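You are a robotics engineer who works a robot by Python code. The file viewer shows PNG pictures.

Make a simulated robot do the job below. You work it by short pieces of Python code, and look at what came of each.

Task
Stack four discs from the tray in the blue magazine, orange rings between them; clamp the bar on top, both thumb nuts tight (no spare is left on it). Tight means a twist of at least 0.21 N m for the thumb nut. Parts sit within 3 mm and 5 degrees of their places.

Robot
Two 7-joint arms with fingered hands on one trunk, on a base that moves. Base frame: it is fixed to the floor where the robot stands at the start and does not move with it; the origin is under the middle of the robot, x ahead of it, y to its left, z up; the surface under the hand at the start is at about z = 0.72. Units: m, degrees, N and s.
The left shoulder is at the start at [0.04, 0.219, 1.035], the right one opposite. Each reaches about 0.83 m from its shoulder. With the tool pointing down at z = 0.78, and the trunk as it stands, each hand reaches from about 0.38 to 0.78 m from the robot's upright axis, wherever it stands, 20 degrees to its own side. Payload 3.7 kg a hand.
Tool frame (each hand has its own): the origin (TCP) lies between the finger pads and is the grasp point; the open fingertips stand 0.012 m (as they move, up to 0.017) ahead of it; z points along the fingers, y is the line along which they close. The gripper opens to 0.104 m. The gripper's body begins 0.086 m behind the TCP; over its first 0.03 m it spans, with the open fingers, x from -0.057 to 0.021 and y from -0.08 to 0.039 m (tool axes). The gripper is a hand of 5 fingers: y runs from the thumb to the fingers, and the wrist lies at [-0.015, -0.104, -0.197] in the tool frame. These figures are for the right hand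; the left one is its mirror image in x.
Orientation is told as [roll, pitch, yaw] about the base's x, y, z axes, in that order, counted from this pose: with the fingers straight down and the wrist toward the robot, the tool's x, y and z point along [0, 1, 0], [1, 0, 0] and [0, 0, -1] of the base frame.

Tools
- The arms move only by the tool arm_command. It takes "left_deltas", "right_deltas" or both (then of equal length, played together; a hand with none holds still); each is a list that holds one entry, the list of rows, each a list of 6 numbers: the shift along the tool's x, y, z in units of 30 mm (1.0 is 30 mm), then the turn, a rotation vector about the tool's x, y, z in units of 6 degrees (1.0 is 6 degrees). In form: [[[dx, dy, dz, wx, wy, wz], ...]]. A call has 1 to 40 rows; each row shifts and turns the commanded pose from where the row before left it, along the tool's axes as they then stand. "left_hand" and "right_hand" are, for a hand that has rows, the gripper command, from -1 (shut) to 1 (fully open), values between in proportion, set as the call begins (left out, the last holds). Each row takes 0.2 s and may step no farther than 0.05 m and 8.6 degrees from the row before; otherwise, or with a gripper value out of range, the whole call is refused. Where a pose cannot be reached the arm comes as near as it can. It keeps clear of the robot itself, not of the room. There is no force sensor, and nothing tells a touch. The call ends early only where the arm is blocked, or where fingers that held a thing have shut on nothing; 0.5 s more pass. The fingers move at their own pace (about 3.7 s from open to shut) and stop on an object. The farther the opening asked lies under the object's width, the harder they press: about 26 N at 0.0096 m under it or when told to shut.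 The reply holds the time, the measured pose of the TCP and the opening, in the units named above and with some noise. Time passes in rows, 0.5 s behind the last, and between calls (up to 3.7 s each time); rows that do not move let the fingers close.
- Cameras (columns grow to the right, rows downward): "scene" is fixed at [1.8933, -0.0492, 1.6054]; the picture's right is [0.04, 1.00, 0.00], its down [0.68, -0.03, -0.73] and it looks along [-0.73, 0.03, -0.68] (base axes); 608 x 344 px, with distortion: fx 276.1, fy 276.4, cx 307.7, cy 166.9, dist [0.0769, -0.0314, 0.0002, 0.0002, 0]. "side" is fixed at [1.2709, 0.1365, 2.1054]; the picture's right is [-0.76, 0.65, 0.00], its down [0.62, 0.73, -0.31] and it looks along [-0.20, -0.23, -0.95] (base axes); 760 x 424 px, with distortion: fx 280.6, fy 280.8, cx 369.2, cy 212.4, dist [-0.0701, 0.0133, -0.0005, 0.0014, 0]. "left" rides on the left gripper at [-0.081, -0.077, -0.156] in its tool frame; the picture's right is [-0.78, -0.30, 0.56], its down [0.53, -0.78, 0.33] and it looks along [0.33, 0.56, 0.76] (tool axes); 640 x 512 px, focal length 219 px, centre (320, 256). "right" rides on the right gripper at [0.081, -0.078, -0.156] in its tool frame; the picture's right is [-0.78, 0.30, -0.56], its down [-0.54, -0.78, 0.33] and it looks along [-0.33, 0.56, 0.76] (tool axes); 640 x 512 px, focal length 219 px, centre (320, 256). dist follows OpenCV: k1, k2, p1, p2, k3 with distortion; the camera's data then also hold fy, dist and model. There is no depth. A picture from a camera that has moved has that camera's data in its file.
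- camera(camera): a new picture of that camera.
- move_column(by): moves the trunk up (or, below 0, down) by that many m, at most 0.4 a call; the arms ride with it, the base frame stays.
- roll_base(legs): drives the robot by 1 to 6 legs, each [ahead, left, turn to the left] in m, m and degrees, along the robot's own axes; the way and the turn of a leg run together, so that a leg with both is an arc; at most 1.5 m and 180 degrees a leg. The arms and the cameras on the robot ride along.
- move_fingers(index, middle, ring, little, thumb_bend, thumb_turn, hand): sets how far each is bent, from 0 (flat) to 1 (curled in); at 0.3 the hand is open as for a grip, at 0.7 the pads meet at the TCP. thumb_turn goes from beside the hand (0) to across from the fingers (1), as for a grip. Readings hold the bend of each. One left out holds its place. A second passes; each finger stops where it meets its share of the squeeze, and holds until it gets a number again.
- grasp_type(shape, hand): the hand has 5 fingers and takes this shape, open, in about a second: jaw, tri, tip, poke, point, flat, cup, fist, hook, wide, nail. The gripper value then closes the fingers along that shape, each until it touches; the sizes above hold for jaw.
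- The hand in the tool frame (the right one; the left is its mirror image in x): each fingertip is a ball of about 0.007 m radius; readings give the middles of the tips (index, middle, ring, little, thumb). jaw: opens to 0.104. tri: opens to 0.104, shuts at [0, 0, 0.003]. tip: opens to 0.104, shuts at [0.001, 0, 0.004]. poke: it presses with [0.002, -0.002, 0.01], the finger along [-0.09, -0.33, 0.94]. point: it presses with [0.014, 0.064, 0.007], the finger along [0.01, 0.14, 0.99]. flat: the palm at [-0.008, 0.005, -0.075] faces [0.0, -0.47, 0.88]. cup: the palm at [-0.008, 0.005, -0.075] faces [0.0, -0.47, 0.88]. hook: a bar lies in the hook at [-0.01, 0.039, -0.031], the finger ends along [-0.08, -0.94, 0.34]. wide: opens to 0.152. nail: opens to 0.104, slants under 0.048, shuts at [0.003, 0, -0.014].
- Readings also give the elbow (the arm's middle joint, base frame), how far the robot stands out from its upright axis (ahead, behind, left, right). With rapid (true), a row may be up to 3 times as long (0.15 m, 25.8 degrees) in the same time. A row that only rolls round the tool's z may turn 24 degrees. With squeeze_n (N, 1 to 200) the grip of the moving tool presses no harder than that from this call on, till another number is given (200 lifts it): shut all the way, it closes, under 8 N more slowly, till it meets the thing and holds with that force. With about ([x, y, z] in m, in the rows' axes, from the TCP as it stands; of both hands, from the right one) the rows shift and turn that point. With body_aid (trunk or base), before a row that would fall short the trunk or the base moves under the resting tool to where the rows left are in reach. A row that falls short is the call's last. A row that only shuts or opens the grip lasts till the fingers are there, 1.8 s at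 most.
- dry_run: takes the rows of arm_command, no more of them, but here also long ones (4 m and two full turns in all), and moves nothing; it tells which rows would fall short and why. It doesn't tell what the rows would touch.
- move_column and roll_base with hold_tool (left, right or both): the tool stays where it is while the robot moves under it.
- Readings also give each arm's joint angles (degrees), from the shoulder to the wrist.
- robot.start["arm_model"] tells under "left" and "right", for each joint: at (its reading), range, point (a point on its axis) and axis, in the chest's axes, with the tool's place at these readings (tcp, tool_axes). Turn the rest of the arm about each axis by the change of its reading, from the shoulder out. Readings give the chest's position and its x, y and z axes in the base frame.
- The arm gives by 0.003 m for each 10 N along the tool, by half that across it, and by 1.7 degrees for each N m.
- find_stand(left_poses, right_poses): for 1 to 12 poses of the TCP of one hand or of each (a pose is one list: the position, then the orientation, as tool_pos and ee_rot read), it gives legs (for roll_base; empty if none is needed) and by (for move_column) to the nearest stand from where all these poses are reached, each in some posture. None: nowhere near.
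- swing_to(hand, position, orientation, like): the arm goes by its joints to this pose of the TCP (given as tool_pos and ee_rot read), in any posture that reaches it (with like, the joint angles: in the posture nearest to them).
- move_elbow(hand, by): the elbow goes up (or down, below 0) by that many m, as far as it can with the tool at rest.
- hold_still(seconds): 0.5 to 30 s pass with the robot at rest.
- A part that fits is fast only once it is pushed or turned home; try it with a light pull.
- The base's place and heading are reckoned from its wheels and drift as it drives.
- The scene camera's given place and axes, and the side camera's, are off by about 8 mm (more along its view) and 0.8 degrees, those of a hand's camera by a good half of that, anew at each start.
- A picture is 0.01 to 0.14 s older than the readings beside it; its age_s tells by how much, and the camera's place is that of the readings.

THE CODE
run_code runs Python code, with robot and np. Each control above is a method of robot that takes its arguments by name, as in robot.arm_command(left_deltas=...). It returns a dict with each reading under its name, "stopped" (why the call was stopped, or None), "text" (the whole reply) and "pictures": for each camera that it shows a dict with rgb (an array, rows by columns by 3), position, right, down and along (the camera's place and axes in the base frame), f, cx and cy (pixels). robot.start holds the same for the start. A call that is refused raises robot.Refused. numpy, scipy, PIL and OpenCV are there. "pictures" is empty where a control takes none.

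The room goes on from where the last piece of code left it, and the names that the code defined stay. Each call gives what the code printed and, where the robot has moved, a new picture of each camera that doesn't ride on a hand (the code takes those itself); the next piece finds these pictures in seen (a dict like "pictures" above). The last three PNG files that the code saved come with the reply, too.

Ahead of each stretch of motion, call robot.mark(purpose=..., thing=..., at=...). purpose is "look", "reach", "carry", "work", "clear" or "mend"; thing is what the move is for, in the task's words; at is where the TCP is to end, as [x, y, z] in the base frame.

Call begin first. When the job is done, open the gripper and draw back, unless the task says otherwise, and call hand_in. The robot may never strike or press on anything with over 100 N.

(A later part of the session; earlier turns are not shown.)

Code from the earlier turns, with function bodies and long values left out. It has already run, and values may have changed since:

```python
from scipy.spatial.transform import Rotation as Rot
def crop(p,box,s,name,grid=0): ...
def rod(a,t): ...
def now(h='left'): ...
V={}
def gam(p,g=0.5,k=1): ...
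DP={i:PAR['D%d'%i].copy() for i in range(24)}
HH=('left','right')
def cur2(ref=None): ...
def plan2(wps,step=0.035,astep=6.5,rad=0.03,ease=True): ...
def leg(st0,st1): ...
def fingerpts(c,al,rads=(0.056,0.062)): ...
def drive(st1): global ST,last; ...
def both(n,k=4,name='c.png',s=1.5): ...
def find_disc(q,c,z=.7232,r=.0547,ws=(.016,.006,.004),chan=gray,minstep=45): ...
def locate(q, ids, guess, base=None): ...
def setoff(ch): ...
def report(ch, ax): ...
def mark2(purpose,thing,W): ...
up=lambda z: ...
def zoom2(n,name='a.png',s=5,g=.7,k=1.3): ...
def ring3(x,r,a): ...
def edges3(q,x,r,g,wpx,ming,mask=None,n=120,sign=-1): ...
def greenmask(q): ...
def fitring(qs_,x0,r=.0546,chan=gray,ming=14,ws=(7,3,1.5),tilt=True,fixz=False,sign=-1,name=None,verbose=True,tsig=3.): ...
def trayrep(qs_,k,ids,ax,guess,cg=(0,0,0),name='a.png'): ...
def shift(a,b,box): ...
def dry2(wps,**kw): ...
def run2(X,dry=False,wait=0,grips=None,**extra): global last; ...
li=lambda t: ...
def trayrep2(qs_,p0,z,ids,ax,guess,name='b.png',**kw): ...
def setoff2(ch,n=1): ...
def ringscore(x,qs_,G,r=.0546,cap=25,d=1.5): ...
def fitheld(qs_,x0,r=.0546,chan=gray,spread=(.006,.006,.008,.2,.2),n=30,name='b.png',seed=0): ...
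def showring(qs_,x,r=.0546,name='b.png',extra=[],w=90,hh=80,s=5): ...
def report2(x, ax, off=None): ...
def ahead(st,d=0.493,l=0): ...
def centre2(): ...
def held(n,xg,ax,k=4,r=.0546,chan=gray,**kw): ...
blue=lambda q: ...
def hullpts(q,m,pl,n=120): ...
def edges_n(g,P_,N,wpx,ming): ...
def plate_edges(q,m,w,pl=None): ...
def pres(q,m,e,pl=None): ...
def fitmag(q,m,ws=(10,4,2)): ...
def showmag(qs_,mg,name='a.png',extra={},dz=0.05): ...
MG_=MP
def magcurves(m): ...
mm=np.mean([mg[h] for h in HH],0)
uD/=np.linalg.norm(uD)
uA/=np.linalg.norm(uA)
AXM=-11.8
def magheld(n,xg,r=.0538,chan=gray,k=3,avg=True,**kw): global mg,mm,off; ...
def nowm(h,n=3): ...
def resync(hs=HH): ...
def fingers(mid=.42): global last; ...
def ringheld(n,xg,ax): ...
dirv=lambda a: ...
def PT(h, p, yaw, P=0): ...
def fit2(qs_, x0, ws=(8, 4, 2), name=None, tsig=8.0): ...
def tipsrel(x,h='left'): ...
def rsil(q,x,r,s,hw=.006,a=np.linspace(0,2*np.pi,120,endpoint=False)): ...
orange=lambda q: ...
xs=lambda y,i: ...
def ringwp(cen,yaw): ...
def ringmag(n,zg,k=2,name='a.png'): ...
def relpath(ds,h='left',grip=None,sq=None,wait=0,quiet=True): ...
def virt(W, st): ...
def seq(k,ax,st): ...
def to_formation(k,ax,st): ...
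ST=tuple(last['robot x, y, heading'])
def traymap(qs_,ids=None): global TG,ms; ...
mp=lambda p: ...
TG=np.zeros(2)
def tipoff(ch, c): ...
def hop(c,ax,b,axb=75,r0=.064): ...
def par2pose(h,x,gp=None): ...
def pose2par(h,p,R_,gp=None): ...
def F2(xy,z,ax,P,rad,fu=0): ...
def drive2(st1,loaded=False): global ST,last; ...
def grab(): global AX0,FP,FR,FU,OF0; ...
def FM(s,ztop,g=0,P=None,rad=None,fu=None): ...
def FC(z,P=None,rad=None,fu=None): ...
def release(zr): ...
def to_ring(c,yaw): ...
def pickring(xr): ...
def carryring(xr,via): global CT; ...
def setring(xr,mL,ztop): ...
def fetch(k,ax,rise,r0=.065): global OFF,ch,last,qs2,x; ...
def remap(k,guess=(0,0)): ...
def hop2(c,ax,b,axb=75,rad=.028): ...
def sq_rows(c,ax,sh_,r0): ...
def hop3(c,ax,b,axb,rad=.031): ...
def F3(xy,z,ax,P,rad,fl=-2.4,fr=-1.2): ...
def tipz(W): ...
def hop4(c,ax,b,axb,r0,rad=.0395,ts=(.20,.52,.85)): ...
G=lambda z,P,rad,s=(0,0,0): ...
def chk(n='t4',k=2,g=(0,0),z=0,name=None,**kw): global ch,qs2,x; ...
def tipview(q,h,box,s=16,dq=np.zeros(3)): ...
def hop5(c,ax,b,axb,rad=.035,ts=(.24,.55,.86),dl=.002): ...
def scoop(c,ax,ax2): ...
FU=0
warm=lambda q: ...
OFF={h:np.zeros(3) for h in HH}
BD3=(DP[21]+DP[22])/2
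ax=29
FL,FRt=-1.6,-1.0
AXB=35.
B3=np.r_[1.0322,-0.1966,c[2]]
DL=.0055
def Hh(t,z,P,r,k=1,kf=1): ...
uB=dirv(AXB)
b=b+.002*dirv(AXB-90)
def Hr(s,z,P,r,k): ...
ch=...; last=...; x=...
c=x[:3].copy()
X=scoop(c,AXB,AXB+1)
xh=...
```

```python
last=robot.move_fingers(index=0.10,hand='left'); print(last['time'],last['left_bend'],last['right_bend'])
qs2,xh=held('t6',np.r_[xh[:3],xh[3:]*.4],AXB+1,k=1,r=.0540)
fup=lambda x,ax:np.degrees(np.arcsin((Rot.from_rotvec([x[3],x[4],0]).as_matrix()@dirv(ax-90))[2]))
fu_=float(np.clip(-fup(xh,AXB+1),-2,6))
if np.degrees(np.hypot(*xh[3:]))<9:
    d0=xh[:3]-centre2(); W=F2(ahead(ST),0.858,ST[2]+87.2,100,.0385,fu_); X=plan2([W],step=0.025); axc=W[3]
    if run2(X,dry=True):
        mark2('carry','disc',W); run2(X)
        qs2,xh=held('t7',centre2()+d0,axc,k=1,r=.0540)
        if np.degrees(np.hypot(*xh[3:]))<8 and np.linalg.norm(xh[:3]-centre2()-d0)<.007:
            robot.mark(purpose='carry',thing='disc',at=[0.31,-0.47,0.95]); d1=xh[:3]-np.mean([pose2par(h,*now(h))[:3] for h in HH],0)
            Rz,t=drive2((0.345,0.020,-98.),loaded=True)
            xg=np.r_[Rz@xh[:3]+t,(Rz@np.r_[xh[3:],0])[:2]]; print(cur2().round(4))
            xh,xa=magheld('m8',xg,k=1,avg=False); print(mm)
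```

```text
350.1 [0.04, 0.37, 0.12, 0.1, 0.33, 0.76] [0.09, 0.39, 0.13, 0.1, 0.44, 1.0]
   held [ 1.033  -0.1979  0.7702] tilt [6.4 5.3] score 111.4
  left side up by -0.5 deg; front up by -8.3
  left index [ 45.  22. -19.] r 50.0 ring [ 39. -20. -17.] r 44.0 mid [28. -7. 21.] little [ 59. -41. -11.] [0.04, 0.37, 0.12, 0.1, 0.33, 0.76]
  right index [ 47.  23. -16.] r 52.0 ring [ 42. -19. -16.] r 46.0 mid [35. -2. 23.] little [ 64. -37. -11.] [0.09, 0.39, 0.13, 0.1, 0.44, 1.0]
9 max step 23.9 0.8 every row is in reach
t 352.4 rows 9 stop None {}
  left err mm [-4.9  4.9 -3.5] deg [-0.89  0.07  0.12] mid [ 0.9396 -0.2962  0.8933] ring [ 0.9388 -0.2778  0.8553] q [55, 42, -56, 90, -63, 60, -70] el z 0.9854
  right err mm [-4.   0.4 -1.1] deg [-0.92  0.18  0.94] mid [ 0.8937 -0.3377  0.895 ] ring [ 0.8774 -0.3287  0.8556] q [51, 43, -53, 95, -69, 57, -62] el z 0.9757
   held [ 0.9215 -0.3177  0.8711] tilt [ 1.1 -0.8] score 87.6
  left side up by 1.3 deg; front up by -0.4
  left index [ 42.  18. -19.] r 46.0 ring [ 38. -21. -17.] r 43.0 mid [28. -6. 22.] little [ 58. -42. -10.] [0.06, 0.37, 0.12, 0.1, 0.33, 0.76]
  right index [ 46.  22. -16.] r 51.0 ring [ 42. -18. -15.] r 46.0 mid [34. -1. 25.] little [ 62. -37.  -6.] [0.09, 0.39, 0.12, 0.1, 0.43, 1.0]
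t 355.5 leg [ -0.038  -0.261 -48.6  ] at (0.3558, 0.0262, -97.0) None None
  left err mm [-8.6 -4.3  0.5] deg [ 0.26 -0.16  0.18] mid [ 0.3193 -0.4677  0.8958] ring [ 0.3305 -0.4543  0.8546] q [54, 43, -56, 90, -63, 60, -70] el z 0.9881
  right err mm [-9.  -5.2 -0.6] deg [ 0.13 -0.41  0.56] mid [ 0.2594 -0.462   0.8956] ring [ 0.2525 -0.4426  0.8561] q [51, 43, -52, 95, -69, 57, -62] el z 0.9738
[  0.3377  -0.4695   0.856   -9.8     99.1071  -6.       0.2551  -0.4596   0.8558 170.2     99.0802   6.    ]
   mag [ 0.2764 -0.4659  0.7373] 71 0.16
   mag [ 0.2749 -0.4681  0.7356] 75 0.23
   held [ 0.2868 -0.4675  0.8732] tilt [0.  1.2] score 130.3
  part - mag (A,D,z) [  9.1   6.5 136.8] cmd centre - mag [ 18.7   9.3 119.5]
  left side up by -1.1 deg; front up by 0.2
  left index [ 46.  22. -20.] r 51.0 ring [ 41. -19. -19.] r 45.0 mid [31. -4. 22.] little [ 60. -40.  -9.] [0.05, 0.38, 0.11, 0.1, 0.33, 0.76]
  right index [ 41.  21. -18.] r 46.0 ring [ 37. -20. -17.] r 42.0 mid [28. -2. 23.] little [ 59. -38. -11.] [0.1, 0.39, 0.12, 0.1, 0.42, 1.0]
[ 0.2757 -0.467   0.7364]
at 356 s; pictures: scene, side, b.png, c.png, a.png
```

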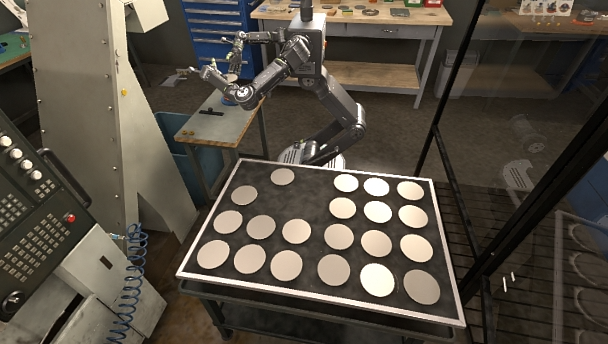

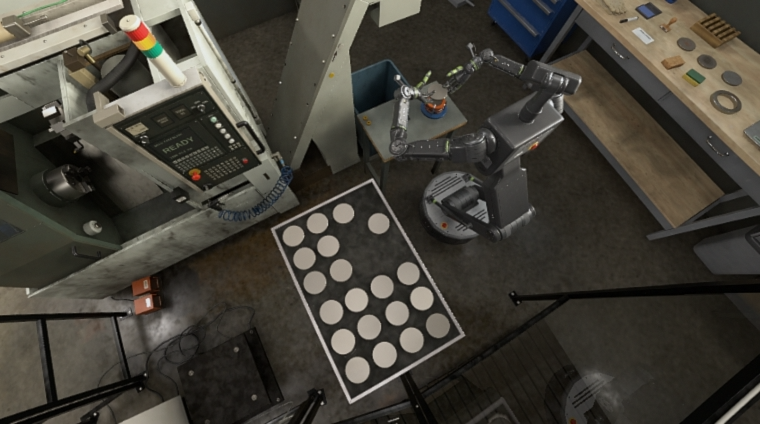

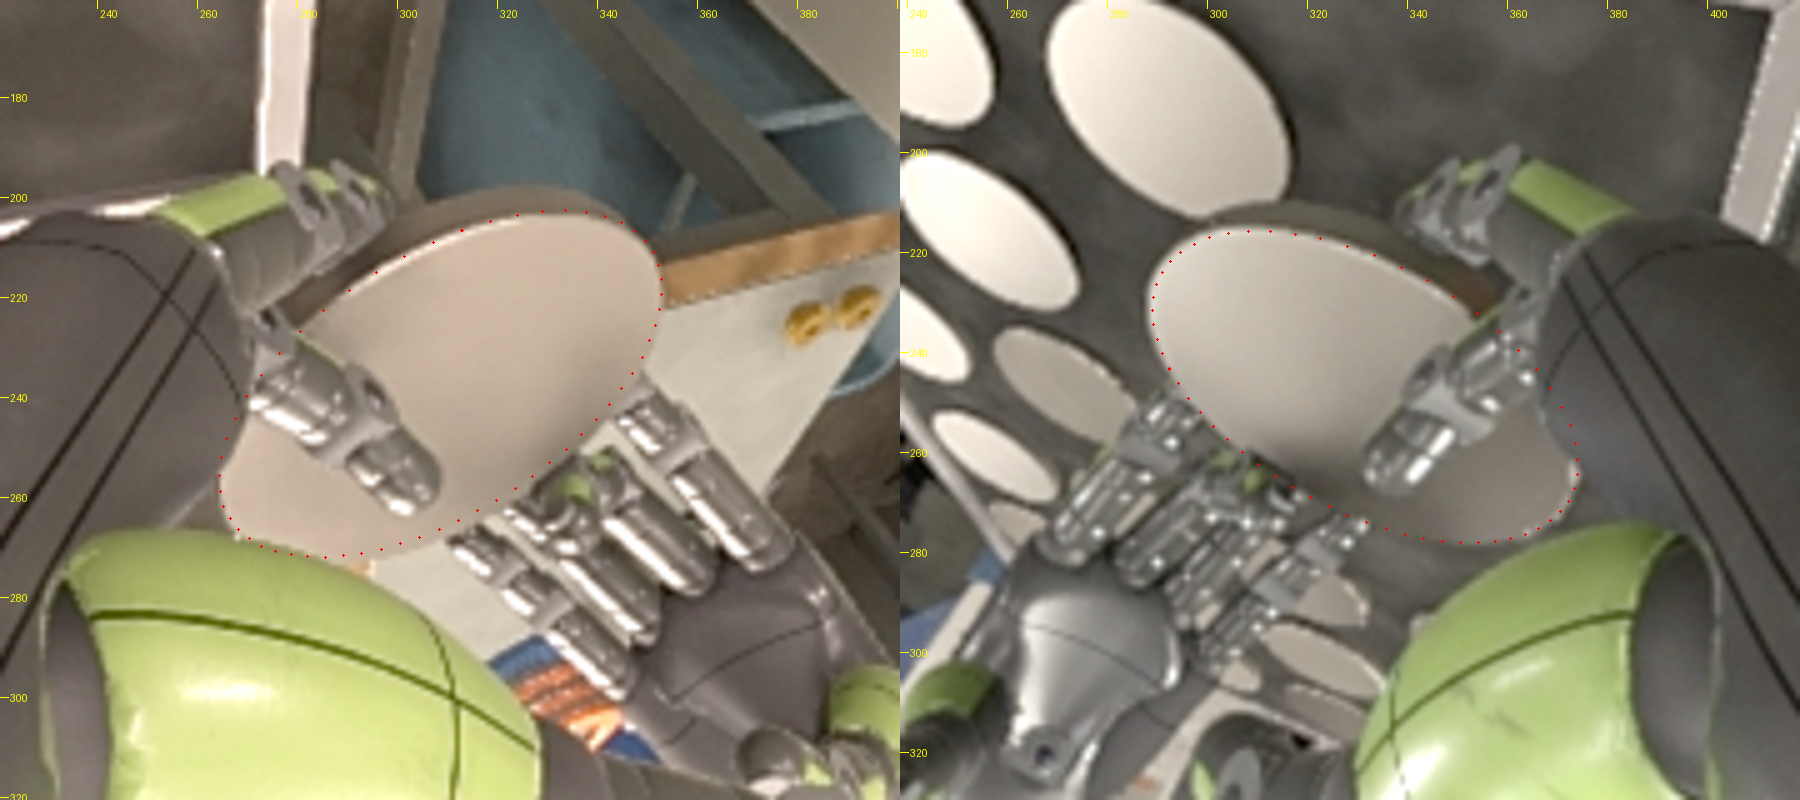

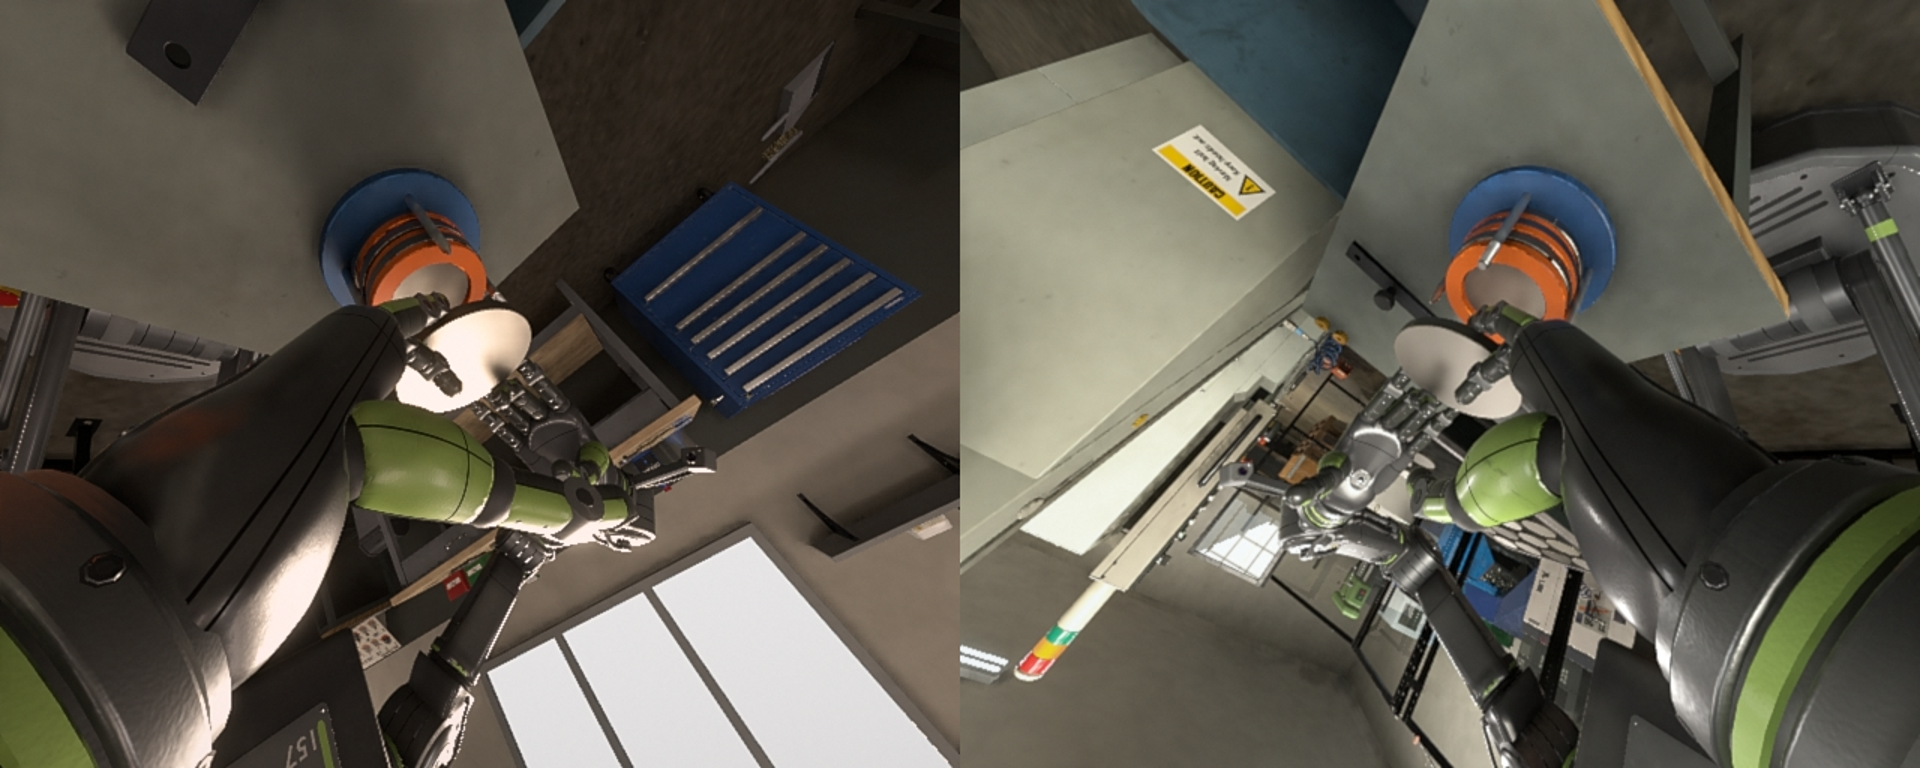

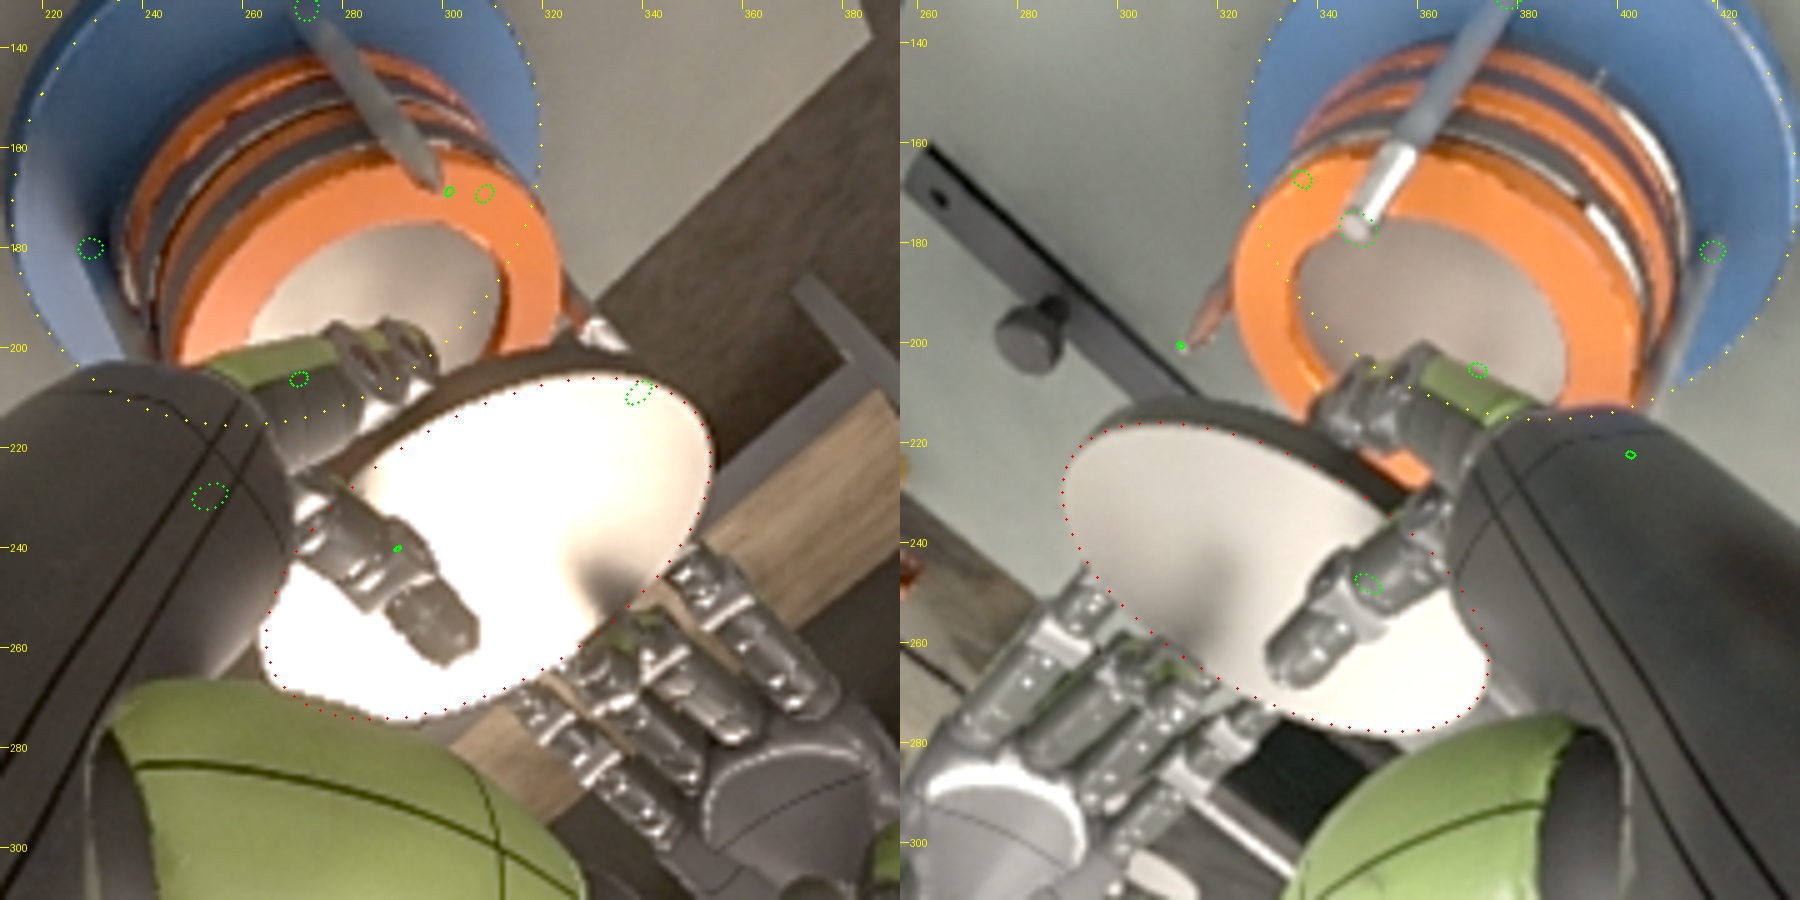

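```python
def yawmag(d):
    global uA,uD,AXM
    Rz=rod(np.array([0,0,1.]),np.radians(d)); uA=Rz@uA; uD=Rz@uD; AXM+=d
    for k in MG_: MG_[k]=Rz@MG_[k]
print(list(MG_.keys())); yawmag(1.5)
grab(); dd=xh[:3]-centre2(); OFF['left'][2]+=.0005; OFF['right'][2]-=.0005
X=list(plan2([FM(.012,.118,5)],step=.014,ease=False))+[FM(.012,.107,5),FM(.012,.099,5),FM(.012,.0935,5),FM(.008,.093,3),FM(.003,.093,1),FM(0,.0925,0)]
if run2(X,dry=True):
    mark2('carry','disc',X[-1]); run2(X)
    xh,xa=magheld('m9',mm+up(.0925),k=1,avg=False)
```

```text
['At', 'Bt', 'Ct', 'Dt', 'Ab', 'Bb', 'Cb', 'Db']
  formation 0.0415 99.1 6.0 [0.4 2.1 0.1]
8 max step 11.6 2.7 every row is in reach
t 357.6 rows 8 stop None {}
  left err mm [-8.4 -5.5 -0.7] deg [-0.07 -0.18  0.22] mid [ 0.3104 -0.4684  0.8519] ring [ 0.3199 -0.4556  0.811 ] q [51, 39, -57, 86, -64, 59, -75] el z 0.964
  right err mm [-9.9 -3.9 -1.2] deg [-0.35 -0.24  0.72] mid [ 0.2468 -0.4597  0.8486] ring [ 0.2408 -0.4399  0.8105] q [46, 43, -52, 92, -69, 56, -69] el z 0.9579
   mag [ 0.2762 -0.466   0.7347] 63 0.12
   mag [ 0.2753 -0.4665  0.7358] 66 0.16
   held [ 0.2758 -0.4673  0.8288] tilt [1.  0.6] score 134.6
  part - mag (A,D,z) [-0.5  0.9 93.6] cmd centre - mag [ 9.   3.7 76.4]
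  left side up by -0.8 deg; front up by -0.9
  left index [ 44.  20. -18.] r 49.0 ring [ 41. -19. -17.] r 45.0 mid [34. -5. 24.] little [ 61. -40. -10.] [0.07, 0.4, 0.12, 0.1, 0.33, 0.75]
  right index [ 44.  20. -19.] r 48.0 ring [ 39. -21. -20.] r 44.0 mid [30. -3. 19.] little [ 61. -38. -13.] [0.1, 0.38, 0.13, 0.1, 0.42, 1.0]
at 358 s; pictures: scene, side, c.png, a.png
```

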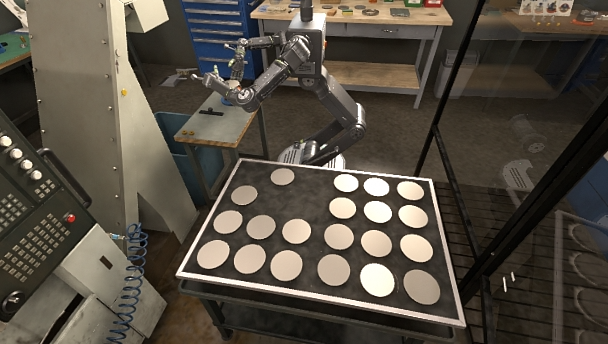

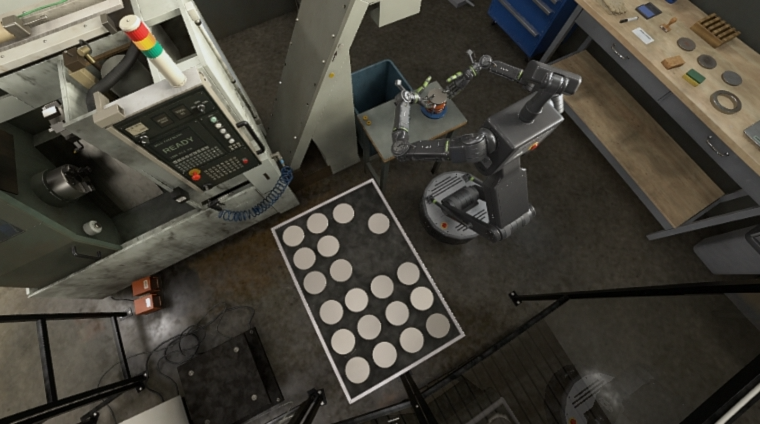

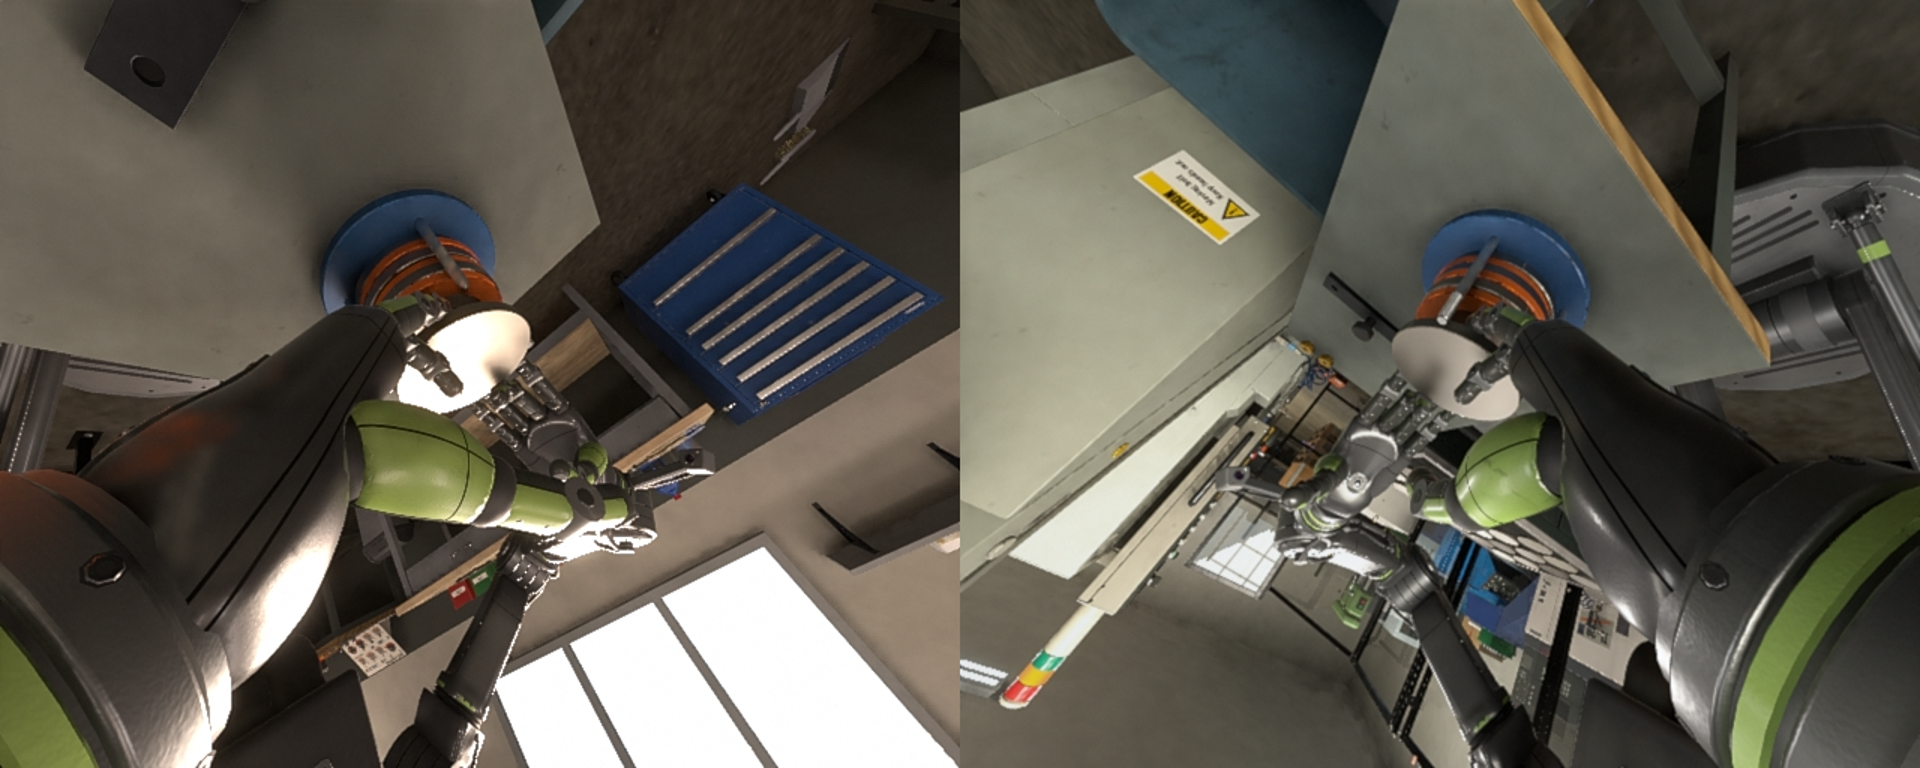

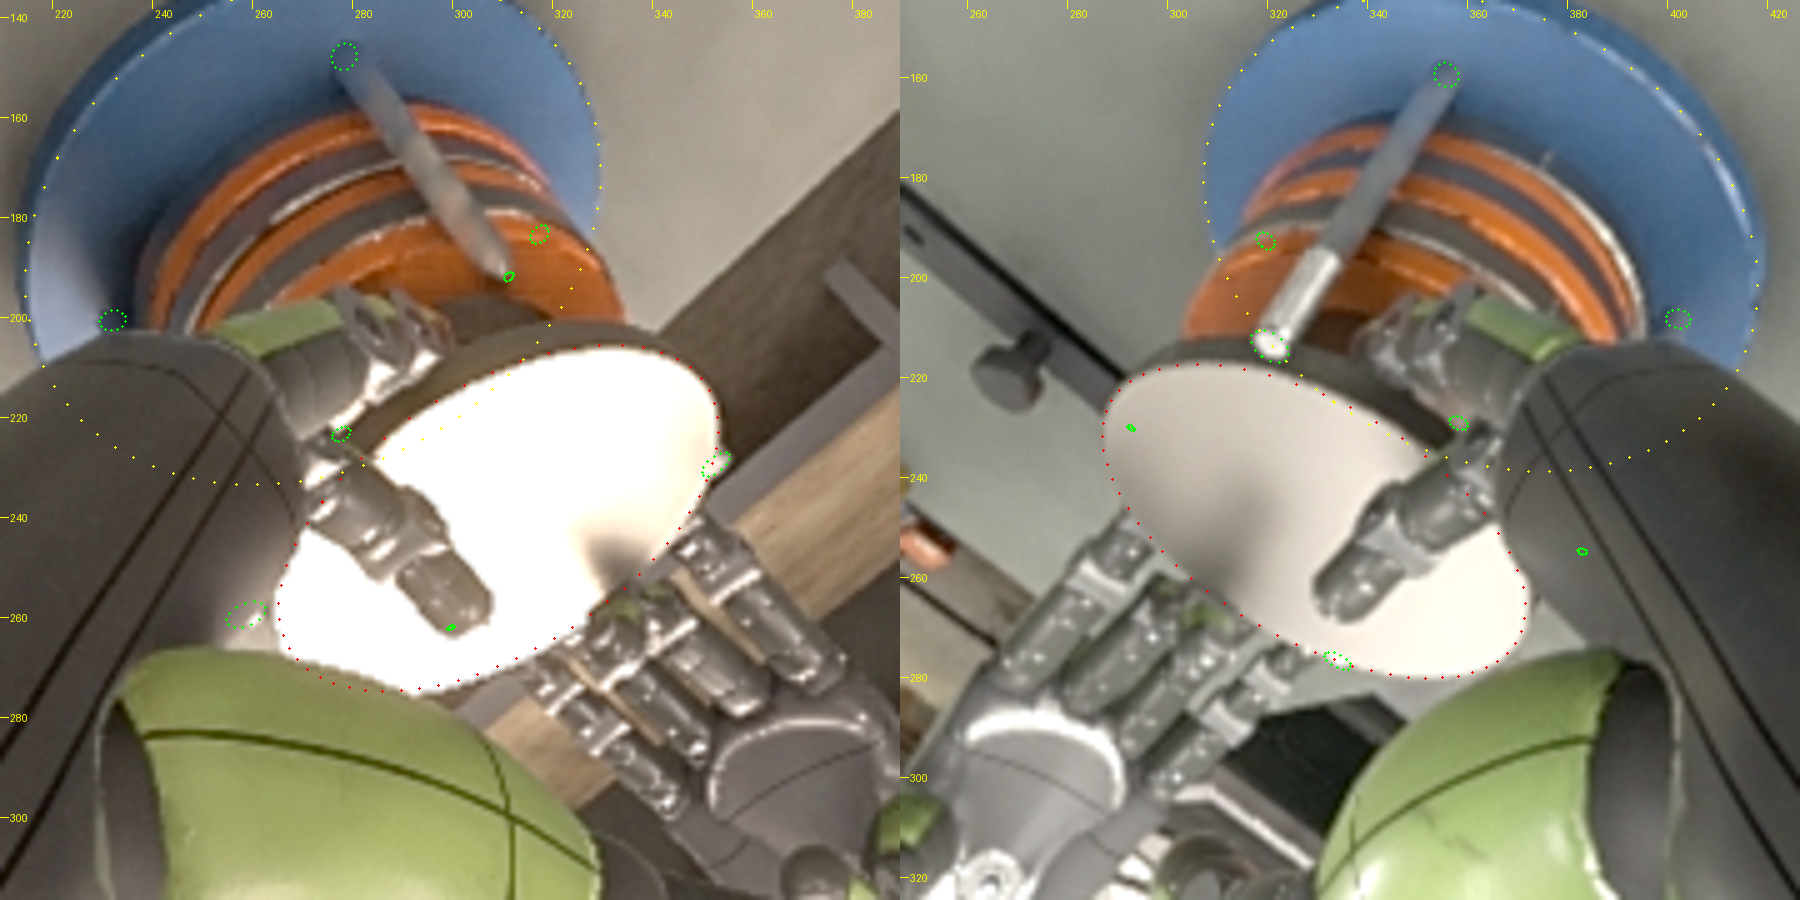

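```python
cc=centre2()-0.6*(xh[:3]-mm)*[1,1,0]; zoff=xh[2]-centre2()[2]
X=[FC(z-zoff) for z in(.090,.085,.082)]
mark2('carry','disc',X[-1]); run2(X); xh,xa=magheld('m10',mm+up(.082),k=1,avg=False)
ok=abs(xh[2]-mm[2]-.082)<.003 and np.degrees(np.hypot(*xh[3:]))<4 and np.linalg.norm((xh[:3]-mm)[:2])<.0018; print(ok)
if ok:
    X=release(.0548); X+=[FC(z,75,FR+.034,FU*(1-t)) for z,t in((.072,.2),(.098,.6),(.120,1))]
    if run2(X,dry=True):
        mark2('clear','disc',X[-1]); run2(X)
        qs2=both('m12',k=4); mg={h:fitmag(q,mm,ws=(8,3,2)) for h,q in zip(HH,qs2)}; mm=np.mean([mg[h] for h in HH],0); off={h:mg[h]-mm for h in HH}; q2=[dict(q,position=q['position']-off[h]) for h,q in zip(HH,qs2)]
        xd=fitring(q2,mm+up(.0645),r=.0538,chan=warm,ws=(3,2,1.5),name='b.png'); d=xd[:3]-mm; print((np.array([d@uA,d@uD,d[2]])*1e3).round(1))
```

```text
t 358.8 rows 3 stop None {}
  left err mm [-6.5 -5.4 -2. ] deg [-0.03 -0.24  0.39] mid [ 0.3122 -0.4678  0.839 ] ring [ 0.3216 -0.4551  0.7981] q [50, 39, -57, 85, -64, 58, -77] el z 0.9621
  right err mm [-9.4 -5.3 -0.4] deg [-0.27 -0.2   0.59] mid [ 0.2477 -0.4606  0.8375] ring [ 0.2398 -0.4399  0.7981] q [45, 43, -52, 91, -68, 56, -70] el z 0.9563
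   mag [ 0.2779 -0.4672  0.7341] 63 0.13
   mag [ 0.2757 -0.4683  0.7356] 63 0.15
   held [ 0.2769 -0.4672  0.8167] tilt [0.  1.4] score 128.3
  part - mag (A,D,z) [ 0.4 -0.4 81.9] cmd centre - mag [ 9.3  1.3 65.2]
  left side up by -1.4 deg; front up by 0.2
  left index [ 45.  20. -17.] r 49.0 ring [ 41. -19. -17.] r 46.0 mid [33. -5. 24.] little [ 61. -41.  -9.] [0.08, 0.4, 0.12, 0.1, 0.33, 0.76]
  right index [ 42.  21. -20.] r 47.0 ring [ 40. -21. -20.] r 45.0 mid [29. -2. 19.] little [ 61. -38. -12.] [0.1, 0.37, 0.12, 0.1, 0.42, 1.0]
True
10 max step 26.0 4.0 every row is in reach
t 362.1 rows 10 stop None {}
  left err mm [-7.5 -3.4 -2.9] deg [ 0.26 -0.48  0.22] mid [ 0.3253 -0.4731  0.883 ] ring [ 0.3504 -0.457   0.8555] q [70, 37, -67, 90, -79, 73, -47] el z 1.0362
  right err mm [-6.3 -4.9  1.5] deg [ 0.1  -0.55  0.61] mid [ 0.2301 -0.4608  0.8871] ring [ 0.2169 -0.4375  0.8632] q [67, 40, -62, 93, -82, 74, -41] el z 1.0253
   mag [ 0.2768 -0.466   0.7366] 60 0.07
   mag [ 0.2746 -0.4673  0.7404] 61 0.16
   ring fit [ 0.2752 -0.4675  0.8023] tilt [0.5 0.1] inliers [83, 56]
[-0.9  0.4 63.8]
at 362 s; pictures: scene, side, a.png, c.png, b.png
```

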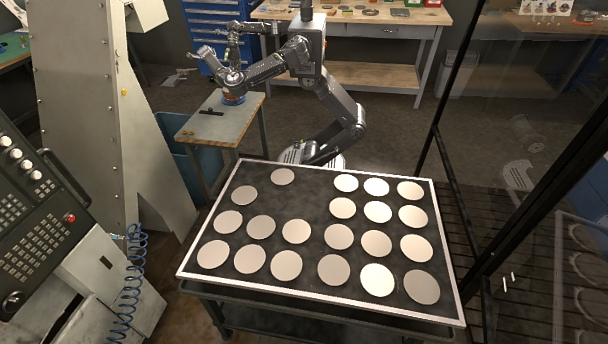

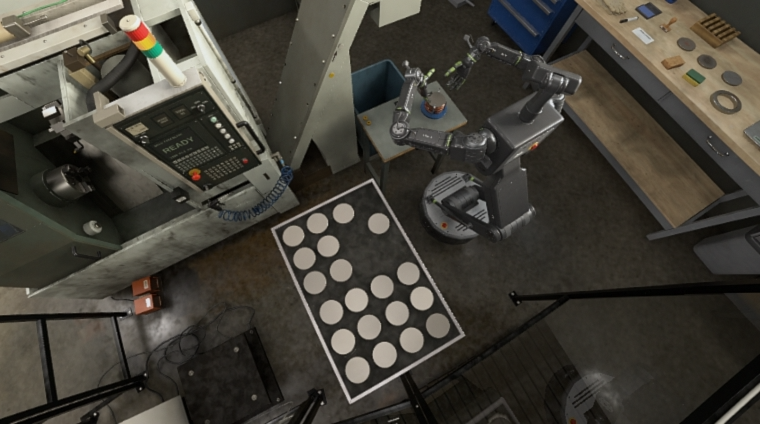

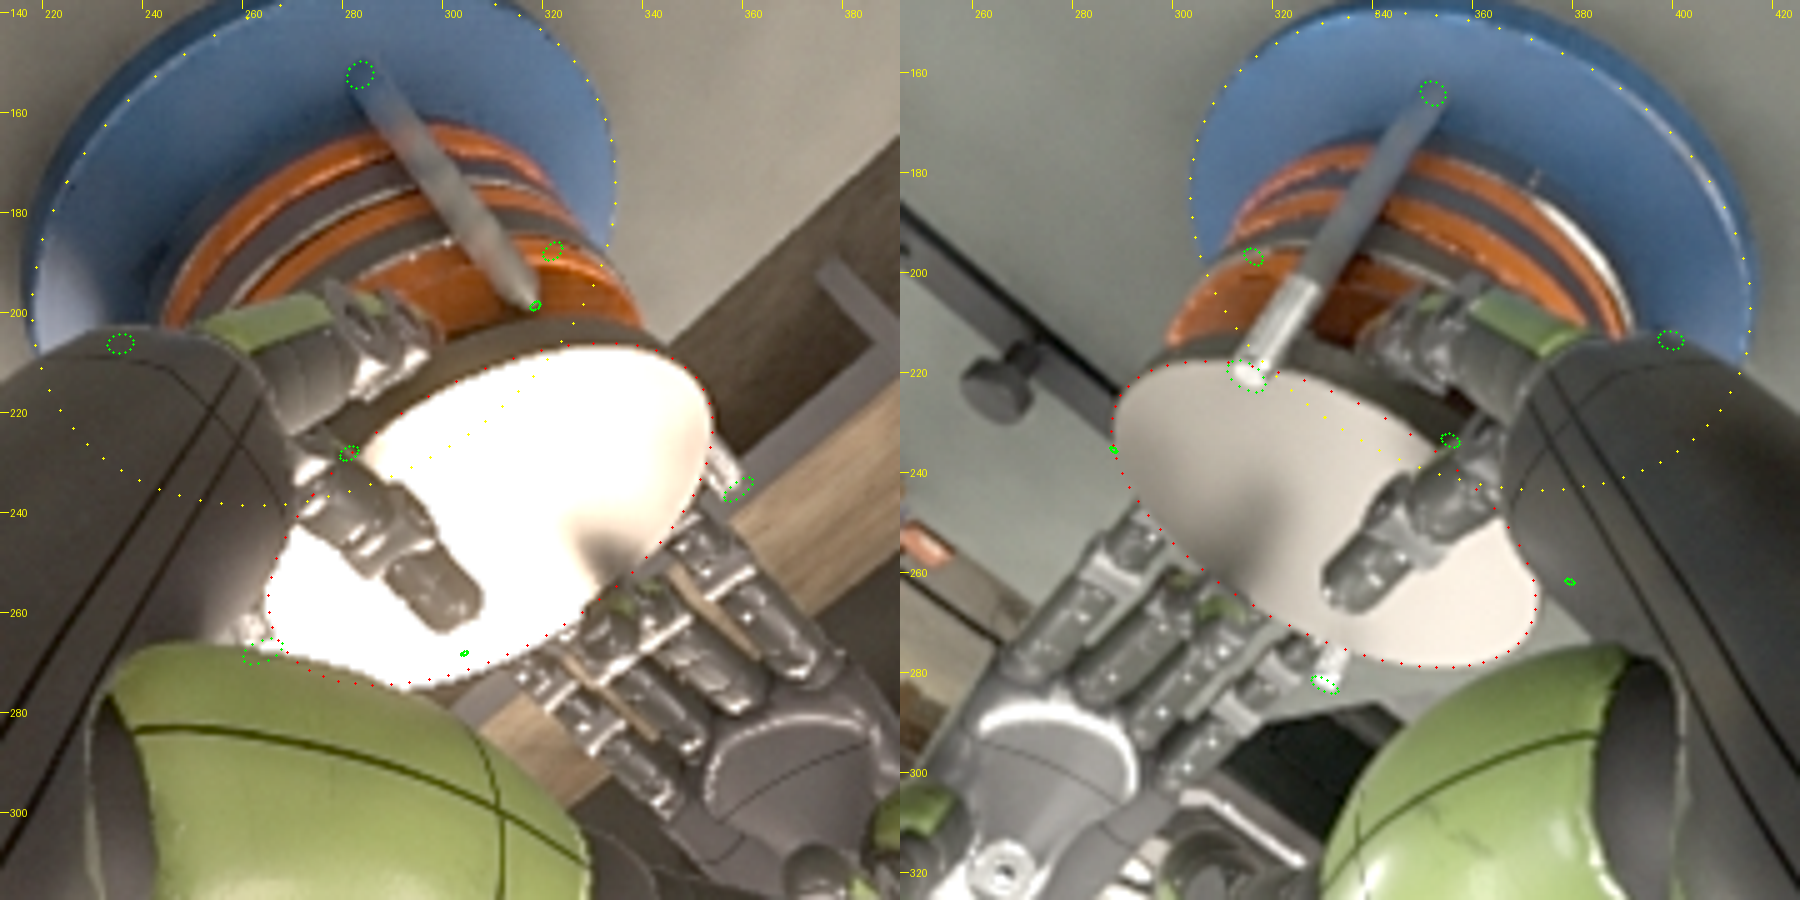

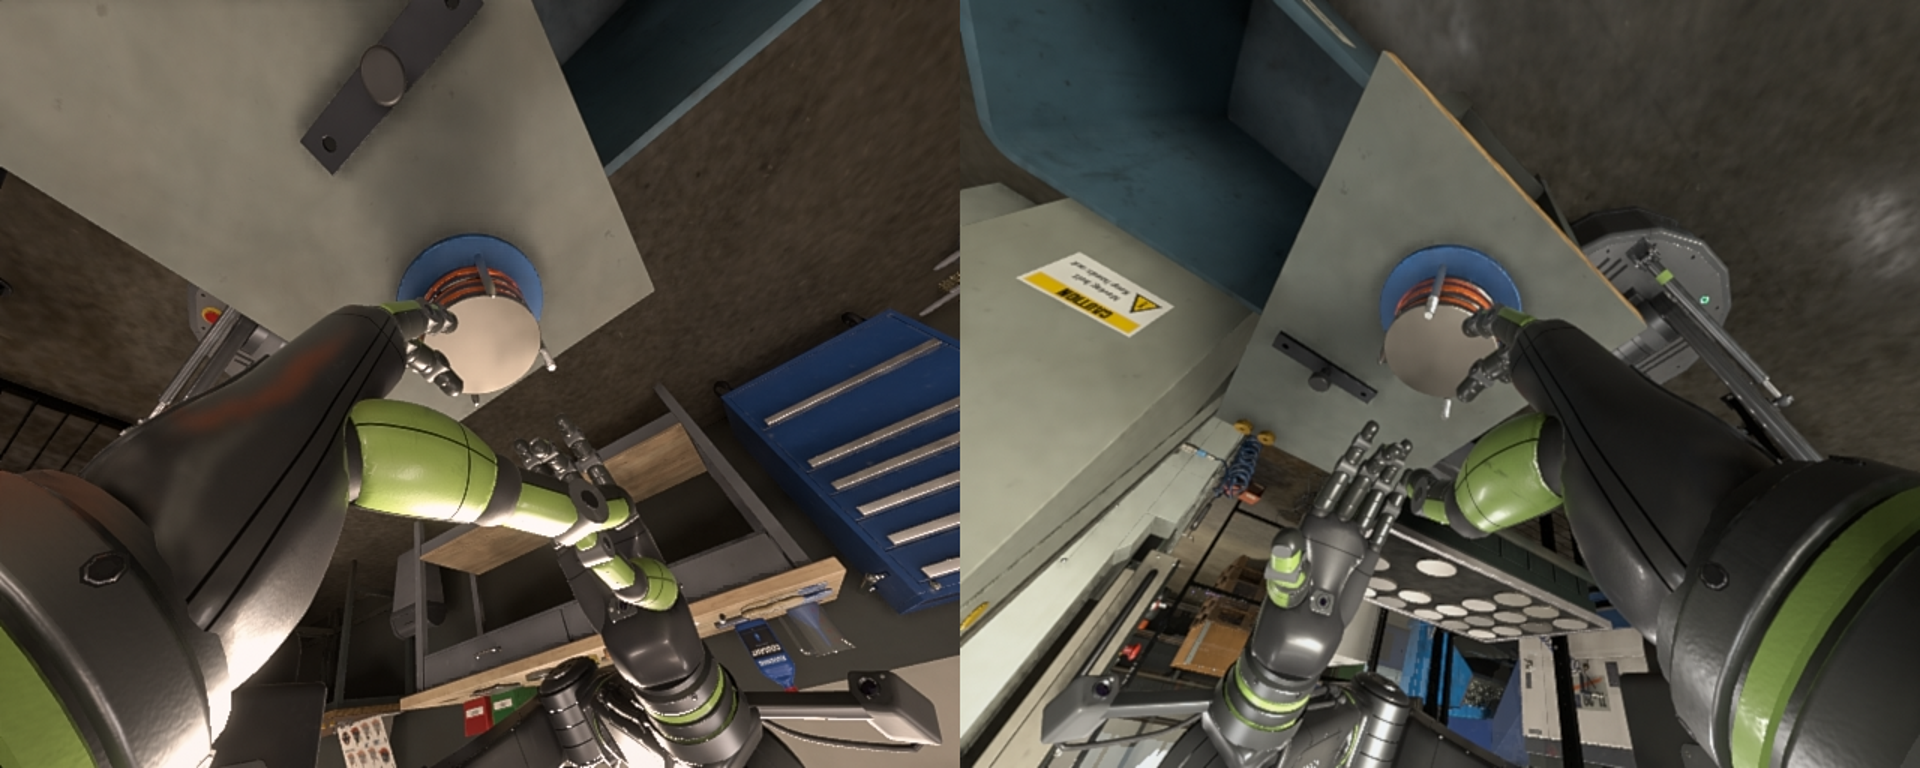

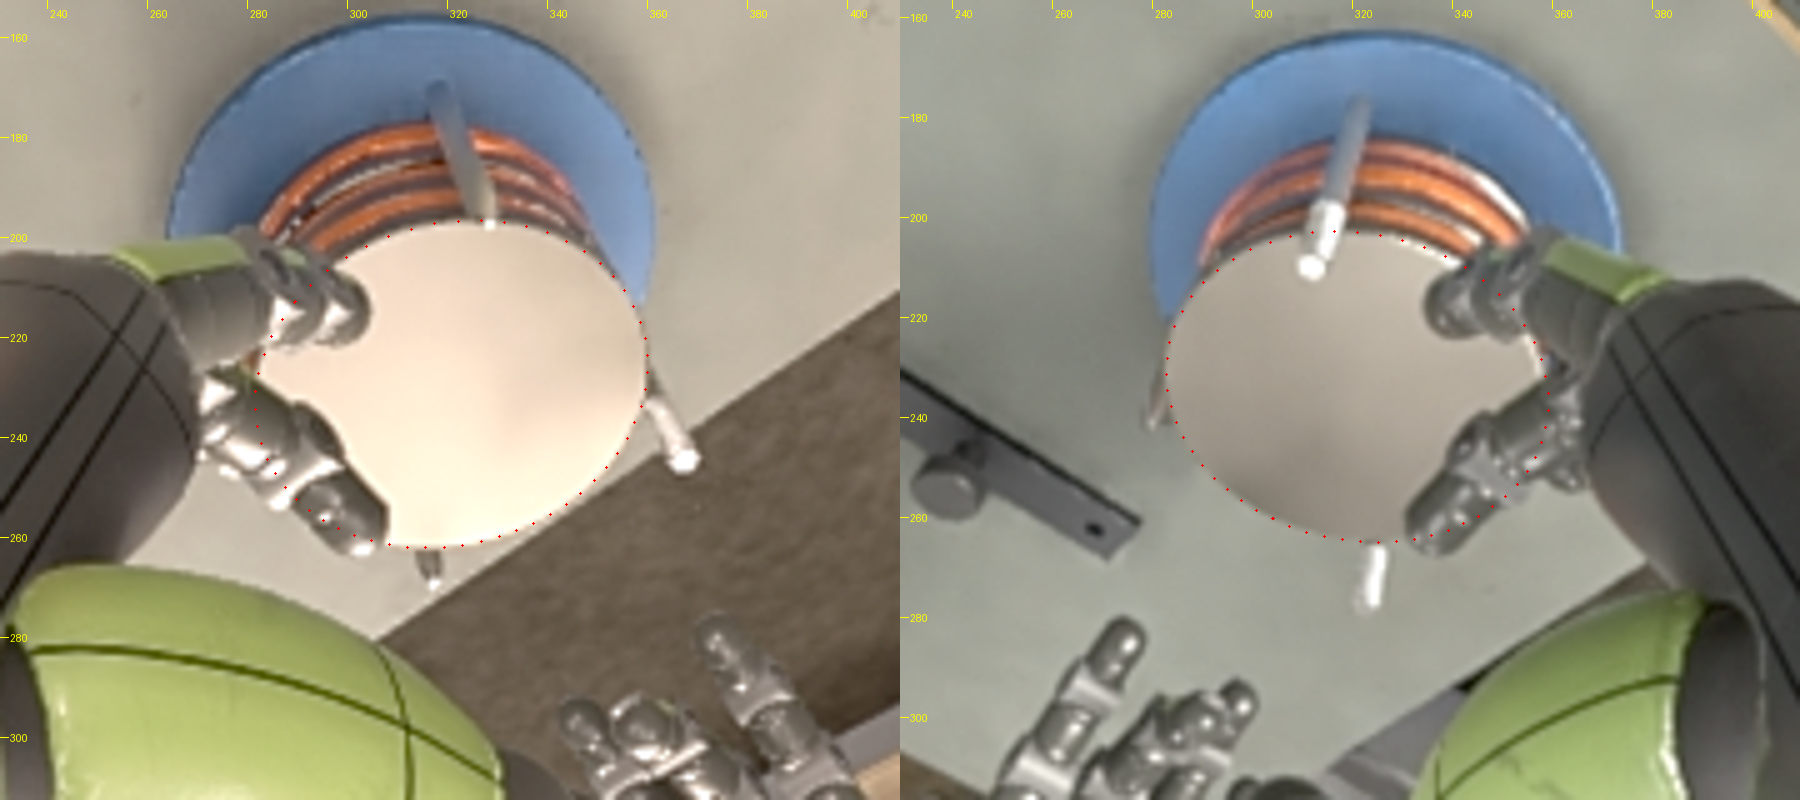

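```python
q=V['n1']; crop(gam(q,.6,1.3),(460,30,640,215),7,'a.png',10)
qs2=both('b0',k=8,name=None); crop(gam(qs2[0],.6,1.3),(190,0,335,125),9,'b.png',10); crop(gam(V['m10L'],.6,1.3),(40,0,200,110),8,'c.png',10)
```

```text
at 362 s; pictures: a.png, b.png, c.png
```

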